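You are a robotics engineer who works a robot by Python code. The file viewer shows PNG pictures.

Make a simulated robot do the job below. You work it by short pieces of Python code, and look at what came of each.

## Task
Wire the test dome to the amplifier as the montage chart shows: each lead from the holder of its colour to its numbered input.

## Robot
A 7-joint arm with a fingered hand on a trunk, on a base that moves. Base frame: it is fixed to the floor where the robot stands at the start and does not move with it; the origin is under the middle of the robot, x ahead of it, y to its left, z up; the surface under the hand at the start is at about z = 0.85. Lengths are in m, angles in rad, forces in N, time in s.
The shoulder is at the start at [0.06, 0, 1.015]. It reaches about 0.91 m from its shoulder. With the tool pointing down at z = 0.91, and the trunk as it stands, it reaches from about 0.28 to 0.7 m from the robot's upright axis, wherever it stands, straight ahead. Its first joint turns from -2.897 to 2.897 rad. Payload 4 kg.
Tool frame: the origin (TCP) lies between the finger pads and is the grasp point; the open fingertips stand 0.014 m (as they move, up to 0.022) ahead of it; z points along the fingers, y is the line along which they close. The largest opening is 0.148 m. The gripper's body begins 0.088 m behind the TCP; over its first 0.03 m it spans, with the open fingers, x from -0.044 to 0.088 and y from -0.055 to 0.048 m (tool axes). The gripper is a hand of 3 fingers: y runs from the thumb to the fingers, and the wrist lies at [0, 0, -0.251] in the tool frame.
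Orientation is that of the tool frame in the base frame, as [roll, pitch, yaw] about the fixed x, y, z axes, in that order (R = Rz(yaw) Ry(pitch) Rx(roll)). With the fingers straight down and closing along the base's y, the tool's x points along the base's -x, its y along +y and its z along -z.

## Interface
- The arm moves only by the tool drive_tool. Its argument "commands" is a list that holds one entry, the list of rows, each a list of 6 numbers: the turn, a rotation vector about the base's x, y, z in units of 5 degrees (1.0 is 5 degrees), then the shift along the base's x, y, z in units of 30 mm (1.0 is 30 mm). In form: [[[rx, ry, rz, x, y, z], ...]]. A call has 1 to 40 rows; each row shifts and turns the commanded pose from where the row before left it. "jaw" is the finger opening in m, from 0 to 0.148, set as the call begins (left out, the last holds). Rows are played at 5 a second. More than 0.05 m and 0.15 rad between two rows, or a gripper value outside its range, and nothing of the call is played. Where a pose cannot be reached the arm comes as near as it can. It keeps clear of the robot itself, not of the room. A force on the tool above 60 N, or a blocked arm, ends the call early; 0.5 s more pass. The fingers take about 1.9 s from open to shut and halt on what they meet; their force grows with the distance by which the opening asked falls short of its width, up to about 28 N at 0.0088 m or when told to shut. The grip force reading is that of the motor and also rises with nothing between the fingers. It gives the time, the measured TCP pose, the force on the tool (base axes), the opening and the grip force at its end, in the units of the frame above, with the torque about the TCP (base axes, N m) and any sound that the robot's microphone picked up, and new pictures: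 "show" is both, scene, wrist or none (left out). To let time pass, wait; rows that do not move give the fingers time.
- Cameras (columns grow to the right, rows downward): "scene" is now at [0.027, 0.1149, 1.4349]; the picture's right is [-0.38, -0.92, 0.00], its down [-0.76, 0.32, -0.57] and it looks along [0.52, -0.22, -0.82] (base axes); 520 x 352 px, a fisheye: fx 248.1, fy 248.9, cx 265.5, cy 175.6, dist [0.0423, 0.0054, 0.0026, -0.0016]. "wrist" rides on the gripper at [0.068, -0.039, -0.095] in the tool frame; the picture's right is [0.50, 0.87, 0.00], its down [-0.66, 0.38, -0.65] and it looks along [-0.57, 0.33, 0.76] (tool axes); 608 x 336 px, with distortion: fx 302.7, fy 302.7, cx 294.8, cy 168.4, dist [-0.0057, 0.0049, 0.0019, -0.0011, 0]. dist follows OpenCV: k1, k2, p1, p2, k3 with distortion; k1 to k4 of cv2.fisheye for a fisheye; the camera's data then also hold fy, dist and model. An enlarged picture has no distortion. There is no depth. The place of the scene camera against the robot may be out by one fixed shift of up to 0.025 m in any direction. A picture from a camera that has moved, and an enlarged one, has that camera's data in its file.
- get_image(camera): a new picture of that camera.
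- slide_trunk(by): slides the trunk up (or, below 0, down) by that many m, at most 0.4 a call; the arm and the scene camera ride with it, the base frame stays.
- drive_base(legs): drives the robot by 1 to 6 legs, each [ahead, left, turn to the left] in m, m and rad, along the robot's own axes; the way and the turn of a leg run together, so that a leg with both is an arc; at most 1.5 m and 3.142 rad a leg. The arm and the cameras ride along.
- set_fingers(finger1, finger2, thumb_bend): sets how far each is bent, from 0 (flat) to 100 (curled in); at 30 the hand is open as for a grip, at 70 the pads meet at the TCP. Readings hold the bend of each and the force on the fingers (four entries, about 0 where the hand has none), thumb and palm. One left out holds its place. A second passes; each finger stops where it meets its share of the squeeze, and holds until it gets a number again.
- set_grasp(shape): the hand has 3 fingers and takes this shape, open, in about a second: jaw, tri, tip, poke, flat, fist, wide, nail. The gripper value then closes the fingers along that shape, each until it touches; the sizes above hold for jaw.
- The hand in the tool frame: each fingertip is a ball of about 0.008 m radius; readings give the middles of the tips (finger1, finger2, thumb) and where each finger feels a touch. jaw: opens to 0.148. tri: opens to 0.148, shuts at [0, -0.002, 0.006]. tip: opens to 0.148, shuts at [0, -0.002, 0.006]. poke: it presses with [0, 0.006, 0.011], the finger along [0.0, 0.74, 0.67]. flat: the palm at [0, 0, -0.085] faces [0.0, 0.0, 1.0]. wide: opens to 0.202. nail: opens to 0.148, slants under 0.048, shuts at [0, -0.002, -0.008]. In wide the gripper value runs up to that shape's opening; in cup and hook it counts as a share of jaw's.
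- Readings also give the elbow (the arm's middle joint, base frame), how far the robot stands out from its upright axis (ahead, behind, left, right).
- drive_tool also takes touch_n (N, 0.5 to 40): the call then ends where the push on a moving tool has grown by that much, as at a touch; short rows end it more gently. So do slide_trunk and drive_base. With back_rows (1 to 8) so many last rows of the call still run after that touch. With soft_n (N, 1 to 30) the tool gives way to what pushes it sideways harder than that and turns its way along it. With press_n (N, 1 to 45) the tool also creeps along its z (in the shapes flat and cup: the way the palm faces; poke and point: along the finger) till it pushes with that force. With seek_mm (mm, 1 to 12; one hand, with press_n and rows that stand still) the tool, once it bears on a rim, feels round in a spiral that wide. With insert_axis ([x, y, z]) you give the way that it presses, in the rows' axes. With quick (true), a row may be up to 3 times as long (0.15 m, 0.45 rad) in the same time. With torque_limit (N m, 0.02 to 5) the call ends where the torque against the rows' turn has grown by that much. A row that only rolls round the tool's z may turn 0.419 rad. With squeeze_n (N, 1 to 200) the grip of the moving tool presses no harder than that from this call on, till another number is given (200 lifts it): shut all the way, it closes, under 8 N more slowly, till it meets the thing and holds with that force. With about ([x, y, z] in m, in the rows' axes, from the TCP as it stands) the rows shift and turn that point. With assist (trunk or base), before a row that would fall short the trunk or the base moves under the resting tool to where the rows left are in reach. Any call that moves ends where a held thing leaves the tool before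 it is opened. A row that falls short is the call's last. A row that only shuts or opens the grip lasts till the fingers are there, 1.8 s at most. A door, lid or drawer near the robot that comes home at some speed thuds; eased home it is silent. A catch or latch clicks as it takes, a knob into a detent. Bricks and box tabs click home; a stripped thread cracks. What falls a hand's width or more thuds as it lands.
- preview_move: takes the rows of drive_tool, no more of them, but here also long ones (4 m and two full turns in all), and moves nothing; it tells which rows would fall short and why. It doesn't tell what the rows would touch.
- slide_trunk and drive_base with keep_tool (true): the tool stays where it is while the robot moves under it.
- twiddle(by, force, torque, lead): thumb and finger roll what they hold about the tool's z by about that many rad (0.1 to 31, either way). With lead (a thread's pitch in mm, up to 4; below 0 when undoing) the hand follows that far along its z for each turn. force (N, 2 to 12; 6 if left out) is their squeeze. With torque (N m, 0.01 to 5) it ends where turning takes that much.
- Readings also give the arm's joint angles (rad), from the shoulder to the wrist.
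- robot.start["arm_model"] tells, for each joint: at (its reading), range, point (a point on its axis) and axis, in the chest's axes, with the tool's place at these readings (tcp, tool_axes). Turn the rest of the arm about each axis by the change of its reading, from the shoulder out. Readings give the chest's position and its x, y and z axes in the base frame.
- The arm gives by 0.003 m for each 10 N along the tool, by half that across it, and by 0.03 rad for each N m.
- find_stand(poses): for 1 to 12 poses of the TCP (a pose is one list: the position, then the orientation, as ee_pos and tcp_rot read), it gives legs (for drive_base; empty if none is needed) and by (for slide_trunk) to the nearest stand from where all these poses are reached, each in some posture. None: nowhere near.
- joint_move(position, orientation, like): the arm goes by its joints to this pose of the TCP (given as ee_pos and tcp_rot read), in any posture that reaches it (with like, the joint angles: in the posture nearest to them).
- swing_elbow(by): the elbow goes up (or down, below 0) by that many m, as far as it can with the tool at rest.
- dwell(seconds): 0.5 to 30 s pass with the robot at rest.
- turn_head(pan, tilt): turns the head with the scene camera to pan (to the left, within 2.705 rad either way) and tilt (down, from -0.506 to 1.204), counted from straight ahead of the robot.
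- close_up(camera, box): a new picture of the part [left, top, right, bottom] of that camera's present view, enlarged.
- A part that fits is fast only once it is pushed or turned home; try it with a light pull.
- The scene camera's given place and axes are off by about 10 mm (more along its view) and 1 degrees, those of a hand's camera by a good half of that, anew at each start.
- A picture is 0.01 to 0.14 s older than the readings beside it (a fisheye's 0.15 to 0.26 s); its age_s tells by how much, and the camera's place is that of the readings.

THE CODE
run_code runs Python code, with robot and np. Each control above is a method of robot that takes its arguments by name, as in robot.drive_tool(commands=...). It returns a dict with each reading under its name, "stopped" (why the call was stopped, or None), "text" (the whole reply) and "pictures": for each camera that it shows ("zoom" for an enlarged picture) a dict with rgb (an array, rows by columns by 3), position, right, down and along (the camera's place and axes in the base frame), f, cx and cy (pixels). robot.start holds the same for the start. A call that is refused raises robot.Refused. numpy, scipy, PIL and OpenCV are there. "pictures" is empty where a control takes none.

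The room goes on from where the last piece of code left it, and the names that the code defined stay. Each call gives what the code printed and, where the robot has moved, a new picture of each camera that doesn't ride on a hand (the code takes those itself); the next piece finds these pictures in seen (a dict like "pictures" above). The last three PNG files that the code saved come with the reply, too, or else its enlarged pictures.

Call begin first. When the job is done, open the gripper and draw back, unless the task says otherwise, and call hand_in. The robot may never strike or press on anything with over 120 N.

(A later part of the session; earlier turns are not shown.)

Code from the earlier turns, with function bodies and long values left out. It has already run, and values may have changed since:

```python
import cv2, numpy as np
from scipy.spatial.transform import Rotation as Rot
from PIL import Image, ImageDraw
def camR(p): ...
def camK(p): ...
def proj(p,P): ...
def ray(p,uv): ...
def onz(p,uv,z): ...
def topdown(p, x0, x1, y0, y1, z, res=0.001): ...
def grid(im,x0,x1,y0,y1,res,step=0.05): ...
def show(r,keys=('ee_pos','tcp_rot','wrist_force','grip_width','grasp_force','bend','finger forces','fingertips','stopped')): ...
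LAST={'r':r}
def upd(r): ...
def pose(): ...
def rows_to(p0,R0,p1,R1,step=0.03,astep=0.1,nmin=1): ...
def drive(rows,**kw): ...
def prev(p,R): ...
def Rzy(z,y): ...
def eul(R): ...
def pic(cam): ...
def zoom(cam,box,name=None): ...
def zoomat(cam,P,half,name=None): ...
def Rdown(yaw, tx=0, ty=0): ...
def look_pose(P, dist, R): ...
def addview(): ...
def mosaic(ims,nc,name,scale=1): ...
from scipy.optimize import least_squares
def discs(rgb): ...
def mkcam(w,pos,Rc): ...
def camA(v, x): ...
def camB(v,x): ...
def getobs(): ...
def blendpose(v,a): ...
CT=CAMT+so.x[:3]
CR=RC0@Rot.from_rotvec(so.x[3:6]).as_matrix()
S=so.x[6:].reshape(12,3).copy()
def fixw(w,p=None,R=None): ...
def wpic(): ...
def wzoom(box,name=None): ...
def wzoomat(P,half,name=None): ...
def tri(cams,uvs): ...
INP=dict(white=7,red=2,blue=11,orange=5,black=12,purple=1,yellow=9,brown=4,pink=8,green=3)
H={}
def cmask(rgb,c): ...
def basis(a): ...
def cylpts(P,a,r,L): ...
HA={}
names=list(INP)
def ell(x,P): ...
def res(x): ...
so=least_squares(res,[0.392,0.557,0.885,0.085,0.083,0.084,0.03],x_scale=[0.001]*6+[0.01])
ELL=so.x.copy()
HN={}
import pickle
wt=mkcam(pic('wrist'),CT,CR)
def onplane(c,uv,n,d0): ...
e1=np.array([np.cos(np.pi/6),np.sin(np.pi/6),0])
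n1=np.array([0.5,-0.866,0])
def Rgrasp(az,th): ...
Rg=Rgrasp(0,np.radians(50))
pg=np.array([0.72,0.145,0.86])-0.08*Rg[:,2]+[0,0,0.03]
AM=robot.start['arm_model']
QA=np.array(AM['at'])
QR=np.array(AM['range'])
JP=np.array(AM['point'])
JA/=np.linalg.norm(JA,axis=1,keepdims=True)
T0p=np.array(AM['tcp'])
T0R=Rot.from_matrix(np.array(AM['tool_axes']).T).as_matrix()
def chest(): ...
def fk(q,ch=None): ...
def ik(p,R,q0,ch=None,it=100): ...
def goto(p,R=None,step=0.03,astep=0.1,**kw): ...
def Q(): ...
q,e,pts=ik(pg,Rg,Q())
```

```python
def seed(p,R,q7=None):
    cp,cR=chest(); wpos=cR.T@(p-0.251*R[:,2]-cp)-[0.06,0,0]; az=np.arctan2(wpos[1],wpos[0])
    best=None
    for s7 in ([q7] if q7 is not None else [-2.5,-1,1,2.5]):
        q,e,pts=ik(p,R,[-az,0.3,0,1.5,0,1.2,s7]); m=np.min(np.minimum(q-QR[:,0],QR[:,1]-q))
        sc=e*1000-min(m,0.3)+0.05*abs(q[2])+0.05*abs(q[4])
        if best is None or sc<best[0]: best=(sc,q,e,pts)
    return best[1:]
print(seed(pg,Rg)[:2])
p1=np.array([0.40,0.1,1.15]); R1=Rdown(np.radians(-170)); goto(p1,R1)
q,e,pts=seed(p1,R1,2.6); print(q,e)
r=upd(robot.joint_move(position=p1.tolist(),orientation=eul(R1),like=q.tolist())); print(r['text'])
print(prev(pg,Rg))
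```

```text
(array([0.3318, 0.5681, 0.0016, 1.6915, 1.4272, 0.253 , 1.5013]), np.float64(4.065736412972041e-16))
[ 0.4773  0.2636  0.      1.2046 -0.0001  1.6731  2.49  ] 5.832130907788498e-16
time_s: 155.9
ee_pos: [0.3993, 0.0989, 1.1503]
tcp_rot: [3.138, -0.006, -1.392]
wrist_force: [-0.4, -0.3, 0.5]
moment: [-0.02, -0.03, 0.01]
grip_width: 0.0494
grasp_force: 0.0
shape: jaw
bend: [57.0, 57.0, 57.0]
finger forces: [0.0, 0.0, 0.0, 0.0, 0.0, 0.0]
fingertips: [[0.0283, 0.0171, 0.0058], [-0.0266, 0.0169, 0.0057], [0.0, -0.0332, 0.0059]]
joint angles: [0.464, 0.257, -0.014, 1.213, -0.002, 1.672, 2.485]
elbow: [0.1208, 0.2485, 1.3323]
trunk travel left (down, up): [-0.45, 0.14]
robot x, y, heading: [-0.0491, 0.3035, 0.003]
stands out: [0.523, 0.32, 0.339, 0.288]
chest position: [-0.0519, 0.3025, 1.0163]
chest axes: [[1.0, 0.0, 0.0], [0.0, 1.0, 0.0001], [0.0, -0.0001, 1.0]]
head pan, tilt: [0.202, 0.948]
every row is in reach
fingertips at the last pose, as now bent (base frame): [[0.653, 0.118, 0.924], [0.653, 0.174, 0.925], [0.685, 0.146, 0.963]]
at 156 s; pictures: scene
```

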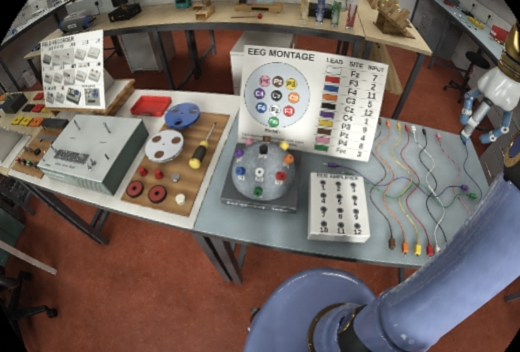

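```python
FD=np.array([[np.cos(np.pi/6),0.5,0],[-np.cos(np.pi/6),0.5,0],[0,-1,0]])
def handspheres(rs=(0.018,0.018,0.018)):
    L=[]; Z=np.array([0,0,1.])
    for k,(d,r) in enumerate(zip(FD,rs)):
        t=(r-0.022)/0.06
        tip=d*r+0.006*Z; dip=d*(r+0.015*(1-t))+(-0.011-0.006*t)*Z; pip=d*(0.052+0.02*t)+(-0.042-0.008*t)*Z; b=d*0.034-0.088*Z
        nm=['f1','f2','th'][k]
        L+=[(nm+'tip',tip,0.008),(nm+'d',(tip+dip)/2,0.0105),(nm+'dip',dip,0.0115),(nm+'m',(dip+pip)/2,0.010),(nm+'pip',pip,0.014),(nm+'p',(pip+b)/2,0.012)]
    for a in np.arange(0,2*np.pi,np.pi/6):
        for z in (-0.103,-0.13): L.append(('palm',np.array([0.036*np.cos(a),0.036*np.sin(a),z]),0.016))
    L+=[('cam',np.array([0.074,-0.042,-0.108]),0.024),('cam',np.array([0.05,-0.03,-0.13]),0.02),('neck',np.array([0,0,-0.17]),0.045),('neck',np.array([0,0,-0.21]),0.05),('wrist',np.array([0,0,-0.251]),0.065)]
    return L
def boxd(P,c,half,R=np.eye(3)):
    q=np.abs((P-c)@R)-half; return np.linalg.norm(np.maximum(q,0),axis=1)+np.minimum(q.max(1),0)
Ramp=Rot.from_rotvec([0,0,0.09]).as_matrix(); AMPC=S.mean(0)+Ramp@np.array([0.003,0,-0.0225])
cn=np.array([0.144,0,0.275]); cl=np.linalg.norm(cn); cn/=cl; Rch=np.array([cn,[0,1,0],np.cross(cn,[0,1,0])]).T
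PLUGGED={}
def envd(P):
    D={'table':boxd(P,np.array([0.475,0.75,0.83]),np.array([0.285,1.0,0.02])),
       'amp':boxd(P,AMPC,np.array([0.093,0.072,0.0225]),Ramp),
       'dome':np.linalg.norm(P-ELL[:3],axis=1)-0.087,
       'domebase':boxd(P,np.array([0.392,0.557,0.865]),np.array([0.105,0.1,0.017])),
       'chart':boxd(P,np.array([0.51,0.46,0.85])+cn*cl/2,np.array([cl/2,0.218,0.004]),Rch)}
    for c in H: D['h_'+c]=np.linalg.norm(P-(H[c]-0.007*HN[c]),axis=1)-0.0115
    for k,(P0,a,rad) in PLUGGED.items():
        t=np.clip((P-P0)@a,0.005,0.021); D[k]=np.linalg.norm(P-P0-t[:,None]*a,axis=1)-rad
    return D
def clear(p,R,rs=(0.018,)*3,q=None,n=4,skip=()):
    L=handspheres(rs); P=p+np.array([l[1] for l in L])@R.T; rad=np.array([l[2] for l in L]); nm=[l[0] for l in L]
    if q is not None:
        pts=fk(q)[2]; 
        for t in np.linspace(0,1,8): P=np.vstack([P,pts[3]*t+pts[5]*(1-t)]); rad=np.r_[rad,0.065+0.02*t]; nm.append('forearm')
    out=[]
    for k,d in envd(P).items():
        if k in skip: continue
        d=d-rad; i=d.argmin(); out.append((round(float(d[i]),4),k,nm[i]))
    return sorted(out)[:n]
print(clear(pg,Rg,q=seed(pg,Rg)[0]))
goto([0.52,0.12,1.04],Rgrasp(np.radians(5),np.radians(35)))
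print(Q(),LAST['r']['elbow'])
goto(pg,Rg); print(Q(),LAST['r']['elbow'],clear(*pose(),q=Q()))
upd(robot.dwell(seconds=0.5))
w=wpic(); Image.fromarray(w['rgb']).save('w.png')
z=wzoomat([0.73,0.145,0.855],50,'z1.png')
```

```text
[(0.0454, 'chart', 'palm'), (0.0724, 'table', 'f1d'), (0.18, 'amp', 'palm'), (0.2848, 'domebase', 'f2pip')]
[0.527 0.206 0.045 1.768 0.499 0.698 2.264] [0.0993, 0.2509, 1.3355]
[0.637 0.595 0.412 1.705 0.88  0.084 1.906] [0.1946, 0.1817, 1.2773] [(0.045, 'chart', 'palm'), (0.0722, 'table', 'f2d'), (0.1791, 'amp', 'palm'), (0.2843, 'domebase', 'f2pip')]
at 161 s; pictures: scene, w.png, z1.png
```

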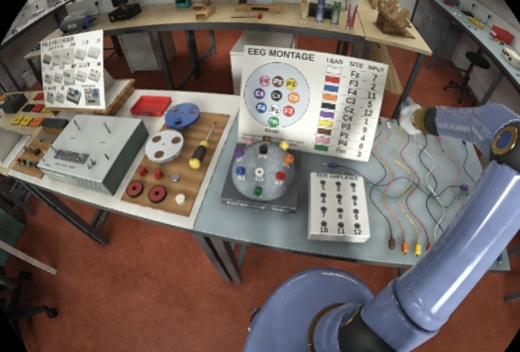

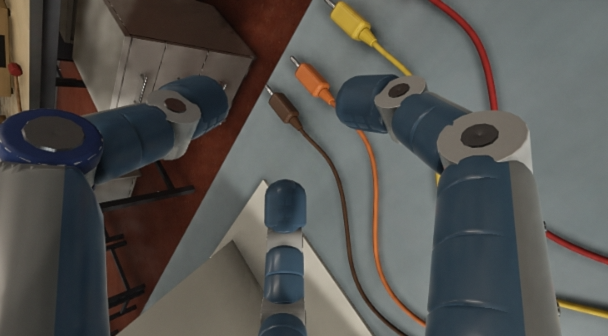

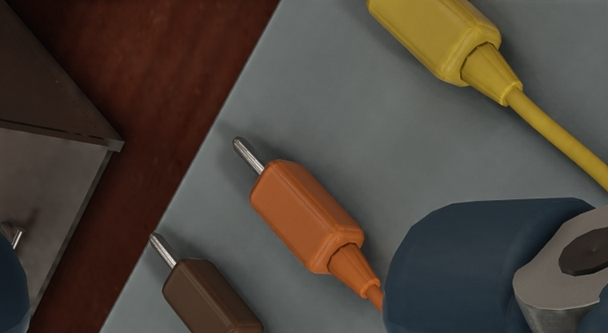

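```python
TH=np.linspace(0,2*np.pi,120,endpoint=False); DIRS=np.c_[np.cos(TH),np.sin(TH)]
SG=np.array([[a,b,c] for a in(0,1) for b in(-1,1) for c in(-1,1)])
# plug frame: origin at the middle of the body's front face, x along the pin
GEO={'thin':dict(L=0.024,W=0.011,T=0.011,rc=0.002,r1=0.0038,r2=0.0024,Lr=0.009,pl=0.013,pr=0.0015),
     'thick':dict(L=0.024,W=0.014,T=0.014,rc=0.002,r1=0.0038,r2=0.0024,Lr=0.009,pl=0.010,pr=0.0025)}
def supp(cam,P,r):
    uv=proj(cam,P); dep=(P-cam['position'])@cam['along']; 
    return (uv@DIRS.T+(r*cam['f']/dep)[:,None]).max(0)
CIR=np.c_[np.zeros(16),np.cos(np.arange(16)*np.pi/8),np.sin(np.arange(16)*np.pi/8)]
def parts(g):
    rc=g['rc']
    body=np.c_[np.where(SG[:,0]==0,-rc,-g['L']+rc),SG[:,1]*(g['W']/2-rc),SG[:,2]*(g['T']/2-rc)]
    rel=np.vstack([CIR*g['r1']+[-g['L'],0,0],CIR*g['r2']+[-g['L']-g['Lr'],0,0]])
    pin=np.array([[0,0,0],[g['pl']-g['pr'],0,0.]])
    return [(body,rc),(rel,0),(pin,g['pr'])]
def sdist(cam,P,Rp,g,pts,which=(0,1)):
    pp=parts(g); A=pts@DIRS.T
    return np.min([(A-supp(cam,P+pp[k][0]@Rp.T,pp[k][1])).max(1) for k in which],0)
def drawplug(cam,P,Rp,g,im=None,col=(0,255,255)):
    im=np.ascontiguousarray(cam['rgb'].copy() if im is None else im)
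    for pts,r in parts(g):
        W=P+pts@Rp.T; uv=proj(cam,W); rr=r*cam['f']/((W-cam['position'])@cam['along'])
        al=(uv[:,None]+rr[:,None,None]*DIRS[None,::5]).reshape(-1,2)
        cv2.polylines(im,[(cv2.convexHull(al.astype(np.float32))*16).astype(np.int32)],True,col,1,cv2.LINE_AA,4)
    return im
def contour(cam,c,P,Rp,g,marg):
    m=cmask(cam['rgb'],c); m=cv2.morphologyEx(m,cv2.MORPH_CLOSE,np.ones((5,5),np.uint8)); m=cv2.morphologyEx(m,cv2.MORPH_OPEN,np.ones((3,3),np.uint8))
    cs,_=cv2.findContours(m,cv2.RETR_EXTERNAL,cv2.CHAIN_APPROX_NONE)
    cs=[x[:,0] for x in cs if cv2.contourArea(x)>150]
    if not cs: return np.zeros((0,2))
    pts=np.vstack(cs).astype(float)[::2]; Hh,W=m.shape
    pts=pts[(pts[:,0]>1)&(pts[:,1]>1)&(pts[:,0]<W-2)&(pts[:,1]<Hh-2)]
    px=cam['f']/((P-cam['position'])@cam['along'])
    return pts[sdist(cam,P,Rp,g,pts)<marg*px]
def Rz(a): return Rot.from_rotvec([0,0,a]).as_matrix()
goto(np.array([0.72,0.145,0.86])-0.04*Rg[:,2]+[0.01,0,0.025],Rgrasp(0,np.radians(35)),jaw=0.08); upd(robot.dwell(seconds=0.5))
z2=wzoomat([0.73,0.145,0.855],40,'z2.png')
print(onz(z,[(238,143),(265,172),(335,250)],0.8555))
```

```text
[[0.7481 0.152  0.8555]
 [0.7376 0.1519 0.8555]
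 [0.7116 0.1522 0.8555]]
at 162 s; pictures: scene, z2.png
```

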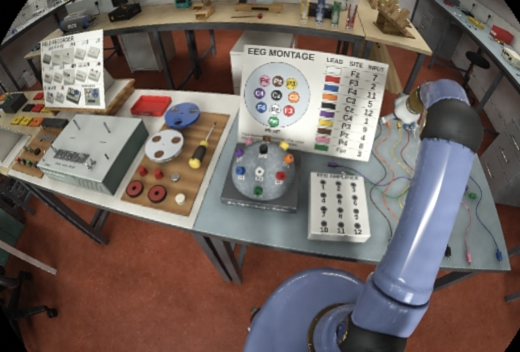

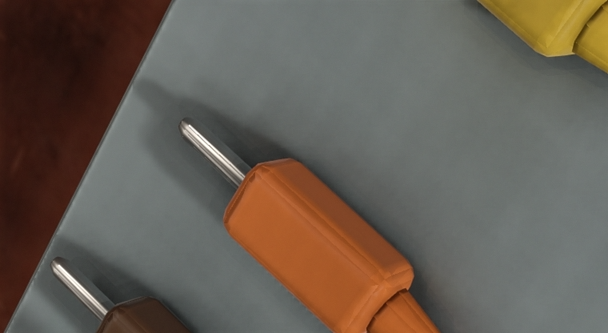

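```python
g=dict(GEO['thin']); P=np.array([0.737,0.152,0.8555]); Rp=Rz(0)
cams=[z,z2]
x=np.r_[P[:2],0,g['L'],g['W'],g['T'],g['rc'],g['r1'],g['r2'],g['Lr'],0,0]
def unp(x):
    g=dict(GEO['thin']); g.update(L=x[3],W=x[4],T=x[5],rc=x[6],r1=x[7],r2=x[8],Lr=x[9])
    return np.array([x[0],x[1],0.85+x[5]/2]),Rz(x[2]),g
for marg in (0.003,0.001):
    P,Rp,g=unp(x); pts=[contour(c,'orange',P,Rp,g,marg) for c in cams]
    def res(x):
        P,Rp,g=unp(x)
        return np.concatenate([sdist(cams[0],P,Rp,g,pts[0]),sdist(cams[1],P+[x[10],x[11],0],Rp,g,pts[1]),x[10:12]/0.001])
    so=least_squares(res,x,loss='cauchy',f_scale=1.5,x_scale=np.r_[0.001,0.001,0.03,[0.001]*9]); x=so.x
print(x*1000,np.median(np.abs(so.fun)))
P,Rp,g=unp(x)
mosaic([drawplug(z,P,Rp,g),drawplug(z2,P+[x[10],x[11],0],Rp,g)],2,'z1.png')
```

```text
[734.9607 151.7613  -5.8828  25.8985  11.5725  11.909    2.9051   4.0774   1.5616  12.3296  -0.3694   0.0719] 0.31006575461117336
at 162 s; pictures: z1.png
```

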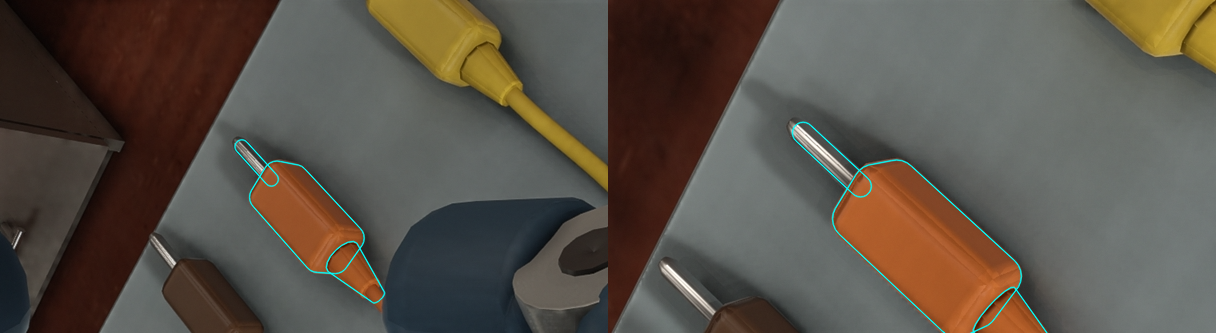

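```python
GEO['thin']=dict(L=0.026,W=0.0118,T=0.0118,rc=0.003,r1=0.004,r2=0.0023,Lr=0.010,pl=0.014,pr=0.0015)
PL=np.array([0.7348,0.1518,0.856]); az=-0.006
th=np.radians(50); Rg=Rgrasp(az,th)
def grasp_p(PL,az,Rg,back=0.016,h=0.0085,yf=0.0081):
    c=PL-back*np.array([np.cos(az),np.sin(az),0]); c[2]=0.85+h
    return c-Rg@np.array([0,yf,0.006])
pg=grasp_p(PL,az,Rg); print(pg,clear(pg,Rg,q=seed(pg,Rg)[0]))
r=goto(pg+[0,0,0.02],Rg,jaw=0.028,step=0.015); r=upd(robot.dwell(seconds=0.5)); show(r)
def drawtips(cam,im=None):
    im=np.ascontiguousarray(cam['rgb'].copy() if im is None else im)
    for t in LAST['r']['fingertips']:
        W=cam['tp']+cam['tR']@np.array(t); u,v=proj(cam,W)[0]
        cv2.circle(im,(int(u),int(v)),int(0.008*cam['f']/((W-cam['position'])@cam['along'])),(255,255,0),1,cv2.LINE_AA)
    return im
z=wzoom([175,60,415,235])
Image.fromarray(drawtips(z,drawplug(z,PL,Rz(az),GEO['thin']))).save('z1.png')
```

```text
[0.7194 0.1519 0.8686] [(-0.0004, 'table', 'f1d'), (0.0424, 'chart', 'neck'), (0.1461, 'amp', 'forearm'), (0.2743, 'domebase', 'forearm')]
{'ee_pos': [0.7189, 0.1514, 0.8884], 'tcp_rot': [-2.268, -0.002, -1.573], 'wrist_force': [0.1, 0.5, -0.7], 'grip_width': 0.0277, 'grasp_force': 0.1, 'bend': [63.0, 63.0, 63.0], 'finger forces': [0.0, 0.0, 0.0, 0.1, 0.0, 0.0], 'fingertips': [[0.0179, 0.011, 0.0061], [-0.018, 0.0097, 0.0049], [0.0, -0.0209, 0.0053]], 'stopped': None}
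at 164 s; pictures: scene, z1.png
```

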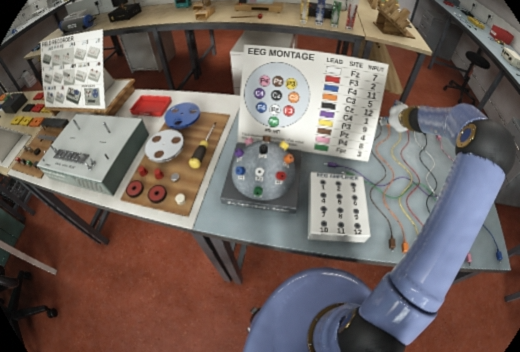

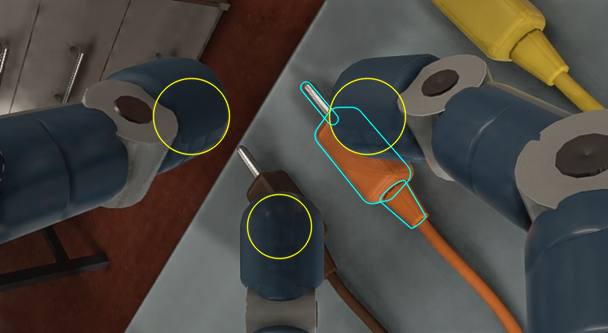

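```python
th=np.radians(42); Rg=Rgrasp(az,th); pg=grasp_p(PL,az,Rg)
goto(pg+[0,0,0.02],Rg,jaw=0.025,step=0.015)
def tipsW():
    p,R=pose(); return p+np.array(LAST['r']['fingertips'])@R.T
r=goto(pg+[0,0,-0.002],Rg,step=0.002,touch_n=2.0); show(r); print(tipsW())
z=wzoom([175,60,415,235])
Image.fromarray(drawtips(z,drawplug(z,PL,Rz(az),GEO['thin']))).save('z1.png')
print(r['text'])
```

```text
STOPPED stopped in row 12: the force on the tool changed by as much as was asked; the commanded pose now lies on the row's line, as far along as the tool got
{'ee_pos': [0.7216, 0.1511, 0.8703], 'tcp_rot': [-2.407, -0.003, -1.581], 'wrist_force': [-0.4, -0.1, 1.3], 'grip_width': 0.0251, 'grasp_force': 0.2, 'bend': [63.0, 64.0, 63.0], 'finger forces': [0.3, 0.1, 0.0, 0.0, 0.1, 0.0], 'fingertips': [[0.0175, 0.0102, 0.0058], [-0.0169, 0.0093, 0.0058], [-0.0008, -0.0197, 0.0058]], 'stopped': "stopped in row 12: the force on the tool changed by as much as was asked; the commanded pose now lies on the row's line, as far along as the tool got"}
[[0.7177 0.1336 0.8592]
 [0.7188 0.168  0.8597]
 [0.7401 0.1517 0.8792]]
time_s: 167.6
ee_pos: [0.7216, 0.1511, 0.8703]
tcp_rot: [-2.407, -0.003, -1.581]
wrist_force: [-0.4, -0.1, 1.3]
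moment: [0.0, 0.02, 0.01]
grip_width: 0.0251
grasp_force: 0.2
shape: jaw
bend: [63.0, 64.0, 63.0]
finger forces: [0.3, 0.1, 0.0, 0.0, 0.1, 0.0]
fingertips: [[0.0175, 0.0102, 0.0058], [-0.0169, 0.0093, 0.0058], [-0.0008, -0.0197, 0.0058]]
joint angles: [0.22, 0.85, -0.08, 1.326, 0.747, 0.325, 2.262]
elbow: [0.2801, 0.2382, 1.2108]
joints allow a turn about the tool's z of: [1.047, -6.283]
trunk travel left (down, up): [-0.45, 0.14]
robot x, y, heading: [-0.0491, 0.3035, 0.003]
stands out: [0.8, 0.32, 0.339, 0.266]
chest position: [-0.0495, 0.3029, 1.0144]
chest axes: [[1.0, 0.0, 0.0], [0.0, 1.0, 0.0], [0.0, 0.0, 1.0]]
head pan, tilt: [0.202, 0.948]
stopped in row 12: the force on the tool changed by as much as was asked; the commanded pose now lies on the row's line, as far along as the tool got
at 168 s; pictures: scene, z1.png
```

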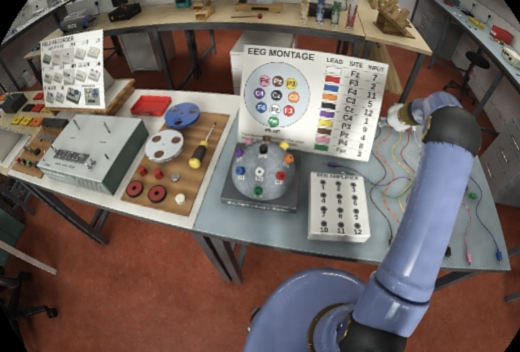

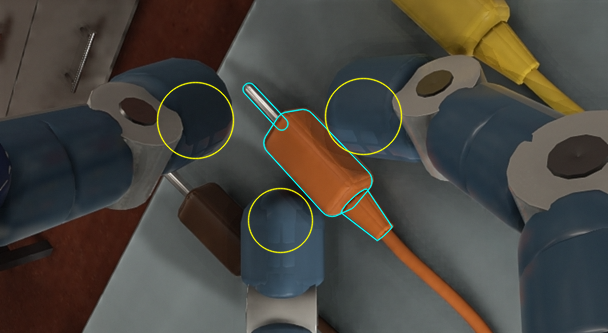

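```python
Z6=[0.]*6
r=drive([Z6],jaw=0.021); show(r); print(tipsW())
p,R=pose(); r=goto(p+[0,0.0005,-0.003],Rg,step=0.001,touch_n=1.5); show(r); print(tipsW())
r=drive([Z6]*4,jaw=0.0,squeeze_n=8); show(r); print(tipsW()); print(r['text'])
z=wzoom([175,60,415,235])
Image.fromarray(drawtips(z,drawplug(z,PL,Rz(az),GEO['thin']))).save('z1.png')
```

```text
{'ee_pos': [0.7219, 0.151, 0.8707], 'tcp_rot': [-2.407, -0.005, -1.581], 'wrist_force': [0.2, 0.1, 2.5], 'grip_width': 0.0197, 'grasp_force': 0.1, 'bend': [64.0, 64.0, 64.0], 'finger forces': [1.0, 1.1, 0.0, 0.0, 0.0, 0.0], 'fingertips': [[0.017, 0.0099, 0.0058], [-0.0173, 0.0101, 0.0068], [0.0001, -0.021, 0.0073]], 'stopped': None}
[[0.7183 0.134  0.8598]
 [0.7191 0.1683 0.8588]
 [0.7424 0.1507 0.8794]]
STOPPED stopped in row 4: the force on the tool changed by as much as was asked; the commanded pose now lies on the row's line, as far along as the tool got
{'ee_pos': [0.7211, 0.1516, 0.8698], 'tcp_rot': [-2.407, -0.002, -1.57], 'wrist_force': [-0.1, 0.5, 2.5], 'grip_width': 0.0204, 'grasp_force': 0.1, 'bend': [64.0, 64.0, 64.0], 'finger forces': [0.4, 1.3, 0.0, 0.0, 0.1, 0.1], 'fingertips': [[0.016, 0.0086, 0.0062], [-0.0158, 0.0089, 0.0058], [0.0003, -0.0174, 0.0056]], 'stopped': "stopped in row 4: the force on the tool changed by as much as was asked; the commanded pose now lies on the row's line, as far along as the tool got"}
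[[0.7189 0.1356 0.8595]
 [0.7184 0.1674 0.8595]
 [0.7378 0.1513 0.8773]]
{'ee_pos': [0.7226, 0.1521, 0.8694], 'tcp_rot': [-2.407, -0.004, -1.57], 'wrist_force': [0.3, -0.1, 1.3], 'grip_width': 0.0033, 'grasp_force': 8.1, 'bend': [68.0, 68.0, 70.0], 'finger forces': [7.4, 7.3, 0.0, 0.0, 6.3, 0.0], 'fingertips': [[0.0108, 0.0051, 0.0064], [-0.0114, 0.0043, 0.0055], [-0.0002, -0.0048, 0.0045]], 'stopped': None}
[[0.7231 0.1413 0.8613]
 [0.7231 0.1635 0.8624]
 [0.7292 0.1523 0.8693]]
time_s: 172.0
ee_pos: [0.7226, 0.1521, 0.8694]
tcp_rot: [-2.407, -0.004, -1.57]
wrist_force: [0.3, -0.1, 1.3]
mean force: [-0.11, 0.09, 0.7]
moment: [-0.03, -0.05, -0.01]
grip_width: 0.0033
grasp_force: 8.1
shape: jaw
bend: [68.0, 68.0, 70.0]
finger forces: [7.4, 7.3, 0.0, 0.0, 6.3, 0.0]
fingertips: [[0.0108, 0.0051, 0.0064], [-0.0114, 0.0043, 0.0055], [-0.0002, -0.0048, 0.0045]]
touch: [[0.0057, 0.0045, 0.0063], [-0.0059, 0.0051, 0.0048], [-0.0004, 0.0001, 0.0092]]
joint angles: [0.229, 0.85, -0.068, 1.328, 0.749, 0.323, 2.248]
elbow: [0.278, 0.2401, 1.2074]
joints allow a turn about the tool's z of: [1.047, -6.283]
trunk travel left (down, up): [-0.45, 0.14]
robot x, y, heading: [-0.0491, 0.3035, 0.003]
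stands out: [0.788, 0.32, 0.339, 0.266]
chest position: [-0.0494, 0.3029, 1.0145]
chest axes: [[1.0, 0.0, -0.0001], [0.0, 1.0, 0.0], [0.0001, 0.0, 1.0]]
head pan, tilt: [0.202, 0.948]
at 172 s; pictures: scene, z1.png
```

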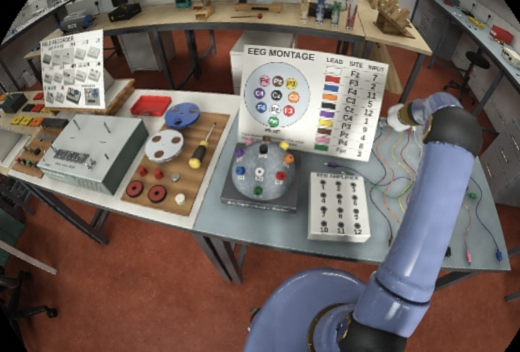

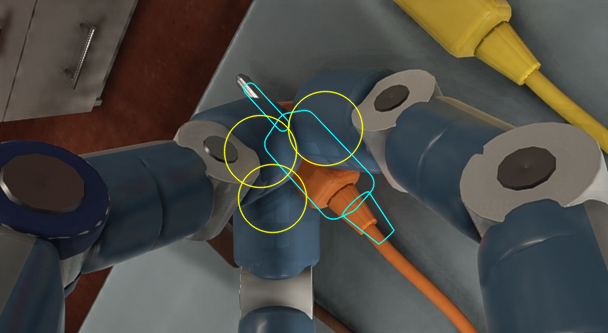

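```python
p,R=pose(); r=goto(p+[-0.005,0,0.025],R,step=0.005); show(r); print(r.get('touch'))
z=wzoom([205,70,385,200])
Image.fromarray(drawtips(z)).save('z1.png')
```

```text
{'ee_pos': [0.7159, 0.1511, 0.8954], 'tcp_rot': [-2.407, -0.004, -1.57], 'wrist_force': [-0.3, 0.9, -0.1], 'grip_width': 0.0037, 'grasp_force': 7.6, 'bend': [68.0, 68.0, 70.0], 'finger forces': [7.2, 7.4, 0.0, 0.0, 4.8, 0.1], 'fingertips': [[0.0108, 0.0051, 0.0064], [-0.0114, 0.0043, 0.0055], [-0.0005, -0.003, 0.0038]], 'stopped': None}
[[0.0056, 0.0049, 0.0057], [-0.0064, 0.0049, 0.0047], [-0.0001, 0.0006, 0.0079]]
at 174 s; pictures: scene, z1.png
```

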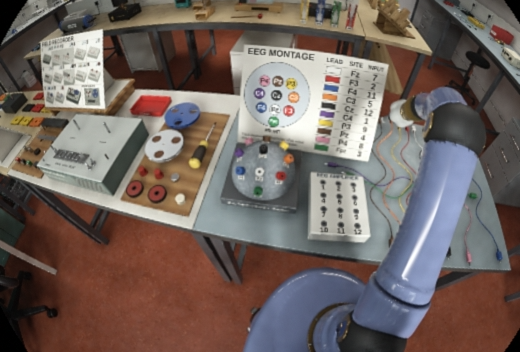

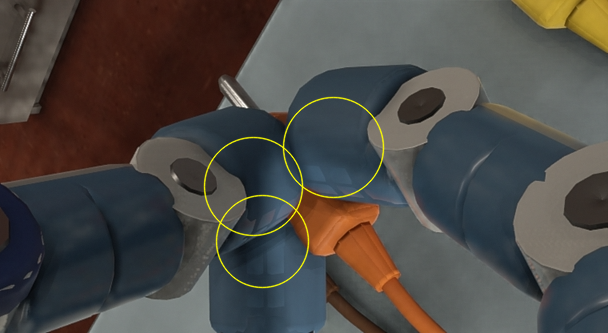

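```python
def toolcam(c): return mkcam(c,CT,CR)
zt=toolcam(z)
A=onplane(zt,(226,82),[1,0,0],0); B=onplane(zt,(387,281),[1,0,0],0); print(A,B,np.linalg.norm(A-B),(A-B)/np.linalg.norm(A-B), np.degrees(np.arccos((A-B)[2]/np.linalg.norm(A-B))))
p,R=pose(); goto(p+[-0.06,-0.01,0.08],R,step=0.02)
r=goto([0.48,0.12,1.08],Rdown(np.radians(-170)),step=0.02,astep=0.07); show(r); print(r.get('touch'),Q())
z=wzoom([205,70,385,200])
Image.fromarray(drawtips(z)).save('z1.png')
r=upd(robot.turn_head(pan=-0.35,tilt=0.85))
zoomat('scene',pose()[0],43,'z2.png')
```

```text
[ 0.     -0.0103  0.0304] [ 0.      0.0215 -0.006 ] 0.048355574733070214 [ 0.     -0.6582  0.7528] 41.16453643908354
{'ee_pos': [0.4807, 0.1193, 1.0791], 'tcp_rot': [-3.141, -0.001, -1.401], 'wrist_force': [-0.7, 0.0, 0.2], 'grip_width': 0.0021, 'grasp_force': 8.1, 'bend': [68.0, 67.0, 70.0], 'finger forces': [7.8, 7.8, 0.1, 0.1, 4.1, 0.0], 'fingertips': [[0.011, 0.0062, 0.006], [-0.0119, 0.0055, 0.006], [-0.0002, -0.0015, 0.0049]], 'stopped': None}
[[0.0048, 0.0056, 0.0054], [-0.0072, 0.0056, 0.0063], [0.0, 0.0015, 0.0077]] [ 0.112  0.482 -0.422  1.133  0.188  1.562  2.482]
at 180 s; pictures: scene, z1.png, z2.png
```

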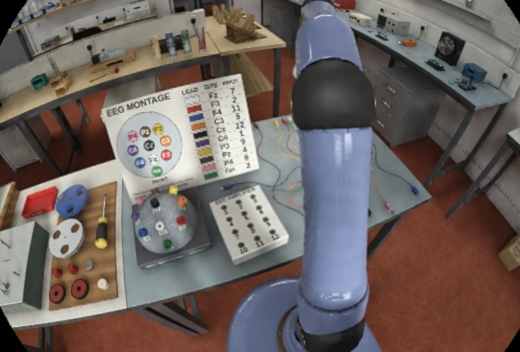

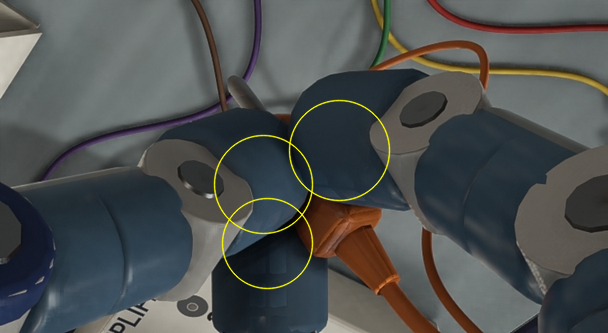

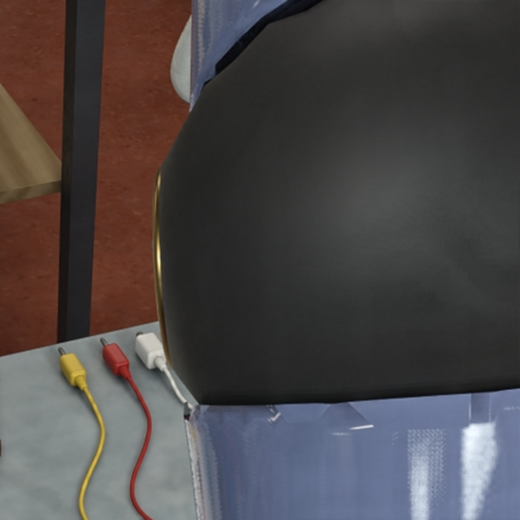

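```python
Rs=Rzy([0,1,0],[-0.75,0,-0.65]); ps=np.array([0.33,0.27,1.08])
print(prev(ps,Rs),clear(ps,Rs))
r=goto(ps,Rs,step=0.02,astep=0.08); show(r); print(r.get('touch'),Q())
r=upd(robot.turn_head(pan=-0.35,tilt=0.80))
zs=zoomat('scene',pose()[0],40,'z2.png')
z=wzoom([205,70,385,200])
Image.fromarray(drawtips(z)).save('z1.png')
```

```text
every row is in reach
fingertips at the last pose, as now bent (base frame): [[0.333, 0.276, 1.069], [0.318, 0.276, 1.087], [0.331, 0.275, 1.083]] [(0.1295, 'amp', 'f1pip'), (0.165, 'table', 'wrist'), (0.1711, 'chart', 'cam'), (0.2309, 'h_orange', 'f1tip')]
{'ee_pos': [0.3277, 0.2705, 1.0827], 'tcp_rot': [-1.567, 0.851, 0.001], 'wrist_force': [0.5, 0.7, -0.5], 'grip_width': 0.0017, 'grasp_force': 7.8, 'bend': [68.0, 67.0, 70.0], 'finger forces': [8.8, 8.8, 0.0, 0.0, 2.0, 0.0], 'fingertips': [[0.0109, 0.0058, 0.006], [-0.0119, 0.0055, 0.006], [0.0, -0.002, 0.0039]], 'stopped': None}
[[0.0053, 0.0053, 0.0059], [-0.0072, 0.0066, 0.0061], [-0.0013, 0.0027, 0.0062]] [0.808 0.464 0.105 1.951 0.976 1.995 1.464]
at 185 s; pictures: scene, z2.png, z1.png
```

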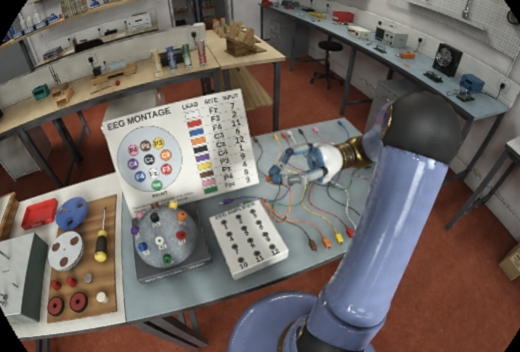

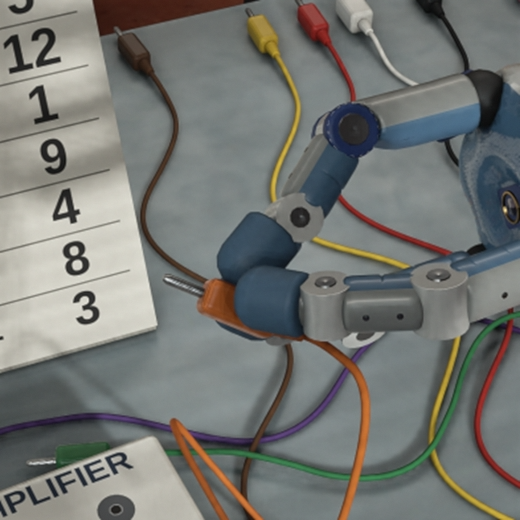

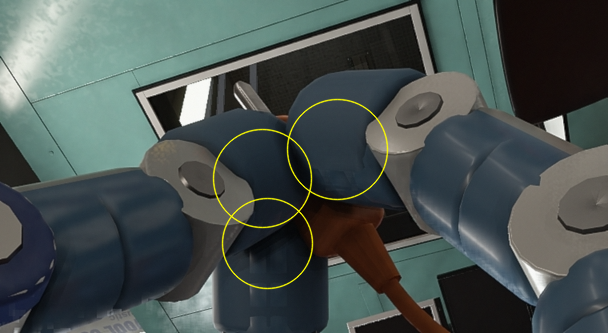

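```python
def R_for(a_t,a_w,ydir):
    # tool orientation that takes the plug axis a_t (tool) to a_w (world), tool y leaning towards ydir
    return Rzy(a_w,ydir)@Rzy(a_t,[0,1,0]).T
def two_pt(zc,uvA,uvB,D,xm=None):
    zt=toolcam(zc); dA,dB=ray(zt,[uvA,uvB]); o=CT
    ft=np.array(LAST['r']['fingertips']); 
    if xm is None: xm=(ft[0,0]+ft[1,0])/2
    c=np.array([xm,0.006,0.006])
    def res(t):
        A=o+t[0]*dA; B=o+t[1]*dB; a=(A-B)/np.linalg.norm(A-B); m=B+a*((c-B)@a)
        return [(np.linalg.norm(A-B)-D)/0.0003,(m[0]-xm)/0.0003,a[0]/0.1]
    so=least_squares(res,[(xm-o[0])/dA[0],(xm-o[0])/dB[0]],x_scale=0.001); t=so.x
    A=o+t[0]*dA; B=o+t[1]*dB
    return A,(A-B)/np.linalg.norm(A-B),so.fun
A,a_t,f=two_pt(z,(241,90),(386,282),0.0485); print(A,a_t,f)
tip_t=A+0.0015*a_t
Ri=R_for(a_t,[0,0,-1],[0,-1,0]); pi_=S[4]+[0,0,0.015]-Ri@tip_t
print(pi_,clear(S[4]-[0,0,0.014]-Ri@tip_t,Ri,rs=(0.013,0.013,0.003)))
goto([0.33,0.27,1.06],Rdown(np.radians(-130)),step=0.02,astep=0.08)
goto(pi_+[0,0,0.06],Ri,step=0.02,astep=0.08)
r=goto(pi_,Ri,step=0.01); show(r); print(Q(),r.get('touch'))
z=wzoom([205,50,385,200])
Image.fromarray(drawtips(z)).save('z1.png')
zs=zoomat('scene',S[4]+[0,0,0.02],40,'z2.png')
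```

```text
[-0.0015 -0.0066  0.0332] [-0.0349 -0.5725  0.8192] [-0.0188 -0.014  -0.3491]
[0.3451 0.3622 0.9422] [(0.0014, 'amp', 'thdip'), (0.0113, 'h_orange', 'cam'), (0.0276, 'dome', 'cam'), (0.0296, 'h_yellow', 'cam')]
{'ee_pos': [0.3458, 0.3599, 0.9434], 'tcp_rot': [2.526, -0.033, 0.028], 'wrist_force': [0.8, 0.2, -0.6], 'grip_width': 0.0031, 'grasp_force': 7.2, 'bend': [68.0, 67.0, 70.0], 'finger forces': [9.1, 9.4, 0.0, 0.0, 1.1, 0.1], 'fingertips': [[0.01, 0.0047, 0.0064], [-0.0118, 0.0052, 0.0064], [-0.0001, -0.0032, 0.0038]], 'stopped': None}
[ 0.089  0.307  0.744  2.053 -0.728  1.344  2.571] [[0.0052, 0.0043, 0.0065], [-0.007, 0.0052, 0.0055], [-0.0015, 0.0023, 0.0073]]
at 195 s; pictures: scene, z1.png, z2.png
```

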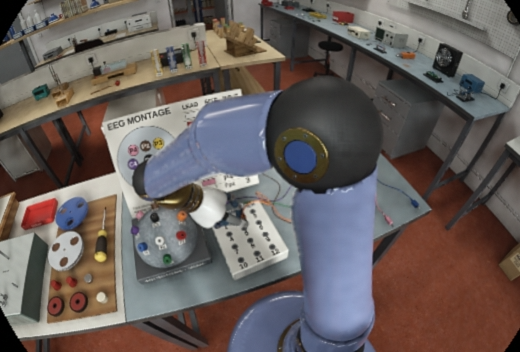

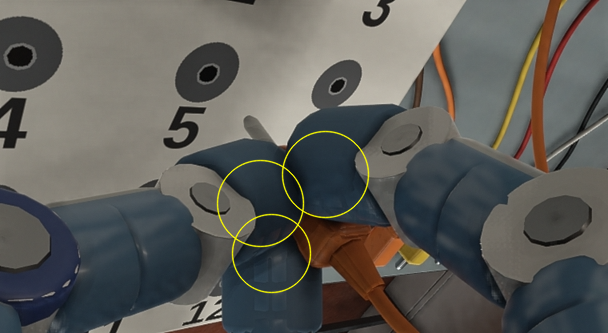

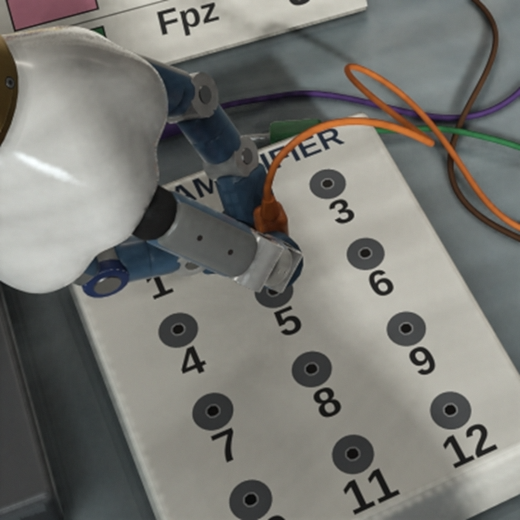

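```python
A,a_t,f=two_pt(z,(251,124),(374,286),0.0485); print(A,a_t,f)
tip_t=A+0.0015*a_t
Ri=R_for(a_t,[0,0,-1],[0,-1,0]); pi_=S[4]+[0,0,0.002]-Ri@tip_t
r=goto(pi_,Ri,step=0.005); r=upd(robot.dwell(seconds=0.5)); show(r)
z=wzoomat(S[4],30)
def mark(cam,pts,im=None,col=(0,255,255)):
    im=np.ascontiguousarray(cam['rgb'].copy() if im is None else im)
    for u,v in proj(cam,pts): cv2.drawMarker(im,(int(round(u)),int(round(v))),col,cv2.MARKER_CROSS,9,1)
    return im
Image.fromarray(mark(z,[S[4],z['tp']+z['tR']@A])).save('z1.png')
print(z['tp']+z['tR']@tip_t-S[4])
```

```text
[-0.0024 -0.0059  0.0345] [-0.0498 -0.5565  0.8293] [-0.025  -0.0188 -0.4983]
{'ee_pos': [0.3451, 0.3622, 0.9302], 'tcp_rot': [2.554, -0.053, 0.025], 'wrist_force': [-0.4, 0.6, 0.3], 'grip_width': 0.0029, 'grasp_force': 7.9, 'bend': [68.0, 67.0, 70.0], 'finger forces': [9.1, 9.5, 0.0, 0.0, 1.2, 0.0], 'fingertips': [[0.01, 0.0047, 0.0064], [-0.0118, 0.0052, 0.0064], [-0.0001, -0.0032, 0.0038]], 'stopped': None}
[-0.0003 -0.0002  0.0021]
at 196 s; pictures: scene, z1.png
```

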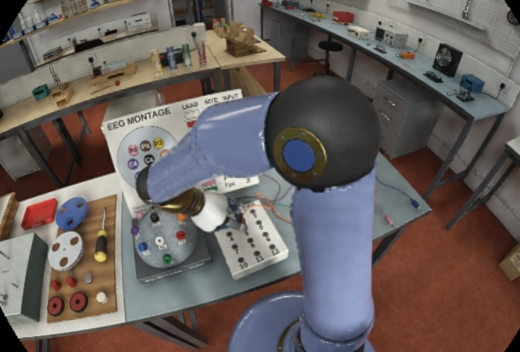

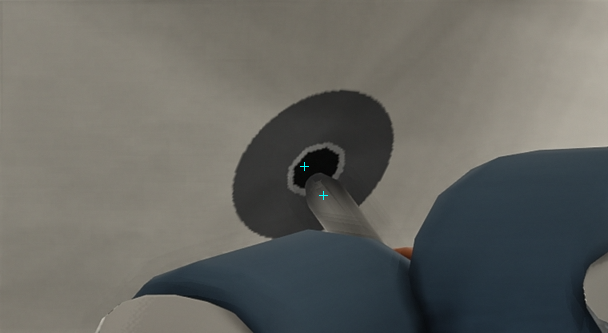

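```python
Sx=onz(z,(316,166),S[4][2])[0]; d=Sx-S[4]; print(d)
def shift(d,n=1,**kw):
    row=[0.,0.,0.]+[float(v) for v in np.array(d)/n/0.03]
    return drive([row]*n,**kw)
shift(d+[0.0003,0.0002,0])
def tipnow():
    p,R=pose(); return p+R@tip_t
r=shift([0,0,-0.014],14,touch_n=2.5); show(r); print(tipnow()-Sx)
z=wzoomat(S[4],30)
Image.fromarray(mark(z,[Sx,z['tp']+z['tR']@A])).save('z1.png')
```

```text
[ 0.0002 -0.0013  0.    ]
STOPPED stopped in row 10: the force on the tool changed by as much as was asked; the commanded pose now lies on the row's line, as far along as the tool got
{'ee_pos': [0.3453, 0.3622, 0.9229], 'tcp_rot': [2.554, -0.053, 0.025], 'wrist_force': [0.0, 0.3, -0.6], 'grip_width': 0.0028, 'grasp_force': 7.9, 'bend': [68.0, 67.0, 70.0], 'finger forces': [9.4, 10.2, 0.0, 0.0, 1.4, 0.1], 'fingertips': [[0.0114, 0.0055, 0.006], [-0.0117, 0.006, 0.0052], [-0.0001, -0.0021, 0.0039]], 'stopped': "stopped in row 10: the force on the tool changed by as much as was asked; the commanded pose now lies on the row's line, as far along as the tool got"}
[-0.0003  0.0006 -0.0054]
at 199 s; pictures: scene, z1.png
```

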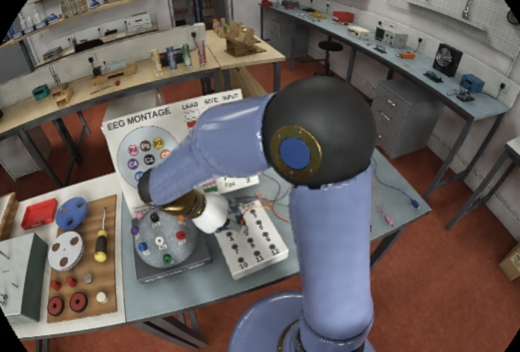

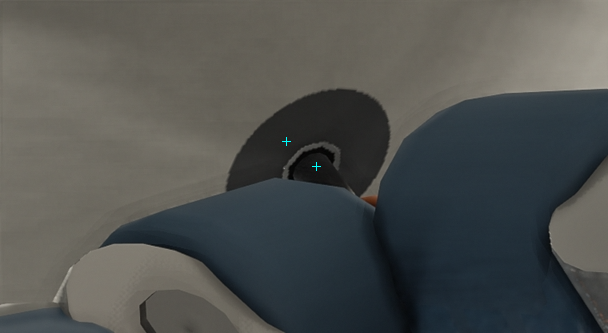

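```python
def extra(r):
    return [l for l in r['text'].split('\n') if any(k in l for k in ('sound','click','heard','mean force'))]
for i in range(9):
    r=drive([[0,0,0,0,0,-0.05],Z6,Z6]); F=np.array(r.get('mean force',r['wrist_force']))
    print(np.round(tipnow()-Sx,4),F,r['finger forces'],extra(r))
    if F[2]>12: break
print(list(r.keys()))
z=wzoom([205,50,385,200]); Image.fromarray(z['rgb']).save('z1.png')
zs=zoomat('scene',S[4]+[0,0,0.02],40,'z2.png')
```

```text
[-0.      0.0007 -0.0063] [-0.22  0.64  2.59] [9.7, 10.4, 0.0, 0.0, 1.6, 0.1] ['mean force: [-0.22, 0.64, 2.59]']
[-0.0003 -0.0001 -0.0081] [-0.49  0.4   1.84] [9.4, 10.6, 0.0, 0.0, 1.9, 0.1] ['mean force: [-0.49, 0.4, 1.84]']
[-0.0001  0.0009 -0.0092] [-0.22  0.46  2.38] [9.8, 10.4, 0.0, 0.0, 1.9, 0.1] ['mean force: [-0.22, 0.46, 2.38]']
[-0.0012  0.0005 -0.0114] [0.25 0.52 4.  ] [9.9, 10.5, 0.0, 0.0, 1.3, 0.0] ['mean force: [0.25, 0.52, 4.0]']
[-0.001   0.0001 -0.0111] [-0.17  1.4   6.67] [10.1, 10.9, 0.1, 0.0, 2.2, 0.1] ['mean force: [-0.17, 1.4, 6.67]']
[ 0.0009  0.0015 -0.0125] [-0.83  1.36  7.34] [10.1, 11.4, 0.1, 0.0, 1.6, 0.1] ['mean force: [-0.83, 1.36, 7.34]']
[-0.0002 -0.0001 -0.0135] [-0.22  0.92  6.07] [10.3, 10.7, 0.1, 0.0, 1.5, 0.0] ['mean force: [-0.22, 0.92, 6.07]']
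[-0.0011  0.0028 -0.0148] [-0.5   0.55  5.62] [10.2, 10.6, 0.1, 0.0, 1.7, 0.0] ['mean force: [-0.5, 0.55, 5.62]', 'heard: snap']
[-0.0002  0.0006 -0.0165] [-0.95  1.13  7.4 ] [10.2, 11.1, 0.0, 0.0, 1.0, 0.0] ['mean force: [-0.95, 1.13, 7.4]']
['stopped', 'text', 'time_s', 'ee_pos', 'tcp_rot', 'wrist_force', 'mean force', 'moment', 'grip_width', 'grasp_force', 'shape', 'bend', 'finger forces', 'fingertips', 'touch', 'joint angles', 'elbow', "joints allow a turn about the tool's z of", 'trunk travel left (down, up)', 'robot x, y, heading', 'stands out', 'chest position', 'chest axes', 'head pan, tilt', 'pictures']
at 209 s; pictures: scene, z1.png, z2.png
```

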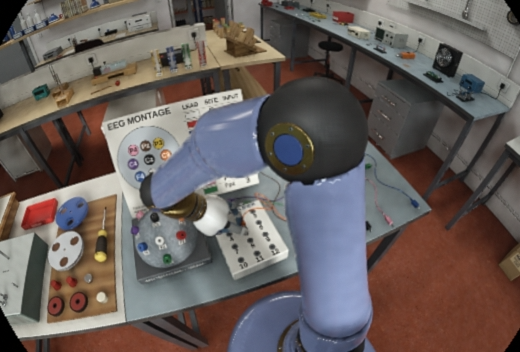

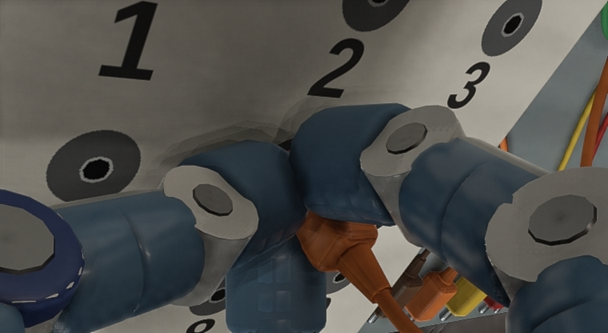

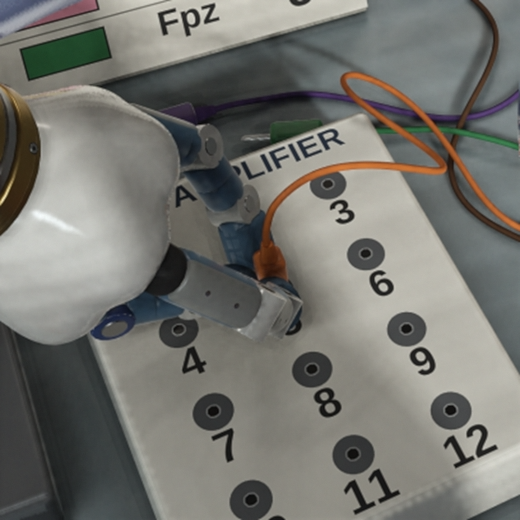

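```python
for i in range(6):
    r=drive([[0,0,0,0,0,0.033],Z6,Z6]); F=np.array(r['mean force'])
    print(np.round(tipnow()-Sx,4),F,extra(r)[1:])
    if F[2]<-1.5: break
shift([0,0,-0.001])
r=upd(robot.set_fingers(finger1=62,finger2=62)); show(r)
shift([0,0.003,0.004],2)
r=shift([0,0.015,0.05],8); show(r)
z=wzoom([150,0,450,220]); Image.fromarray(z['rgb']).save('z1.png')
zs=zoomat('scene',S[4]+[0,0,0.02],40,'z2.png')
```

```text
[-0.0002  0.0006 -0.0165] [-0.44  0.75  7.68] []
[-0.0004  0.0004 -0.0162] [0.36 1.01 4.41] []
[-0.0005  0.0006 -0.0151] [-0.76  1.73  2.04] []
[-0.0006  0.0007 -0.015 ] [-0.38  0.15  0.97] []
[ 0.0001 -0.0001 -0.0159] [-0.31  0.57 -1.19] []
[ 0.0001  0.0003 -0.0141] [-0.9  -0.93 -4.07] []
{'ee_pos': [0.3458, 0.3619, 0.9139], 'tcp_rot': [2.553, -0.051, 0.025], 'wrist_force': [-0.8, 1.2, -0.7], 'grip_width': 0.0077, 'grasp_force': 0.0, 'bend': [63.0, 63.0, 70.0], 'finger forces': [0.0, 0.0, 0.1, 0.0, 0.3, 0.0], 'fingertips': [[0.0192, 0.0088, 0.0057], [-0.0186, 0.0099, 0.0046], [-0.0013, -0.0028, 0.0039]], 'stopped': None}
{'ee_pos': [0.345, 0.381, 0.9663], 'tcp_rot': [2.555, -0.053, 0.025], 'wrist_force': [0.4, -0.5, -0.5], 'grip_width': 0.0089, 'grasp_force': 0.1, 'bend': [62.0, 62.0, 70.0], 'finger forces': [0.0, 0.0, 0.0, 0.0, 0.0, 0.0], 'fingertips': [[0.0198, 0.0114, 0.0058], [-0.0202, 0.0112, 0.0058], [-0.0013, -0.0028, 0.0039]], 'stopped': None}
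at 221 s; pictures: scene, z1.png, z2.png
```

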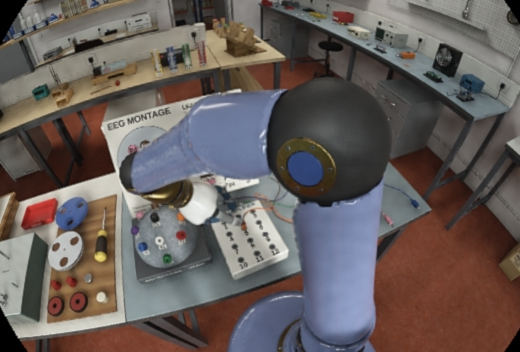

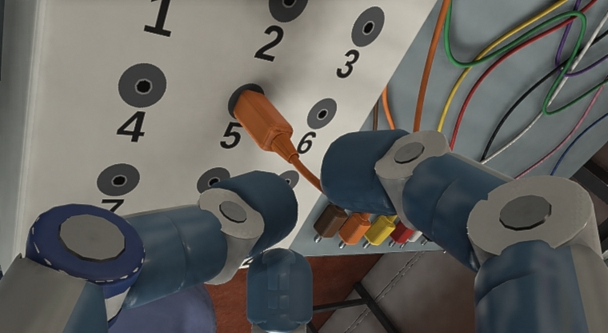

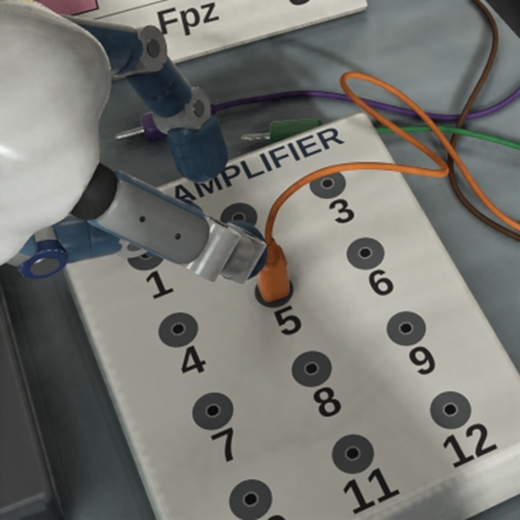

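```python
PLUGGED['p_orange']=(S[4],np.array([0,0,1.]),0.008)
r=shift([0,0.01,0.08],6); show(r,('ee_pos','wrist_force'))
goto([0.33,0.30,1.10],Rdown(np.radians(-80)),jaw=0.06)
goto([0.32,0.18,1.08],Rdown(np.radians(0))); print(Q())
th=np.radians(42); Rg=Rgrasp(np.pi,th); PL=np.array([0.228,0.155,0.857])
pg=grasp_p(PL,np.pi,Rg); q=ik(pg,Rg,Q())[0]; print(q,clear(pg,Rg,q=q)); print(prev(pg,Rg))
goto(pg+[0.01,0,0.05],Rg); upd(robot.dwell(seconds=0.5)); print(Q())
w=wpic(); Image.fromarray(w['rgb']).save('w.png')
z=wzoomat(PL+[0.012,0,0],45,'z1.png')
```

```text
{'ee_pos': [0.3431, 0.3891, 1.0478], 'wrist_force': [0.0, 0.2, 0.3]}
[ 0.408 -0.082  0.03   1.831  0.007  1.391 -0.386]
[ 0.3548  0.521   0.0001  1.9628 -0.2398  1.3648 -0.2185] [(-0.0001, 'table', 'f1tip'), (0.0581, 'amp', 'f1pip'), (0.1159, 'p_orange', 'cam'), (0.1346, 'chart', 'wrist')]
every row is in reach
fingertips at the last pose, as now bent (base frame): [[0.251, 0.186, 0.85], [0.251, 0.12, 0.851], [0.208, 0.154, 0.889]]
[ 0.414  0.447  0.087  1.897 -0.255  1.513 -0.204]
at 230 s; pictures: scene, w.png, z1.png
```

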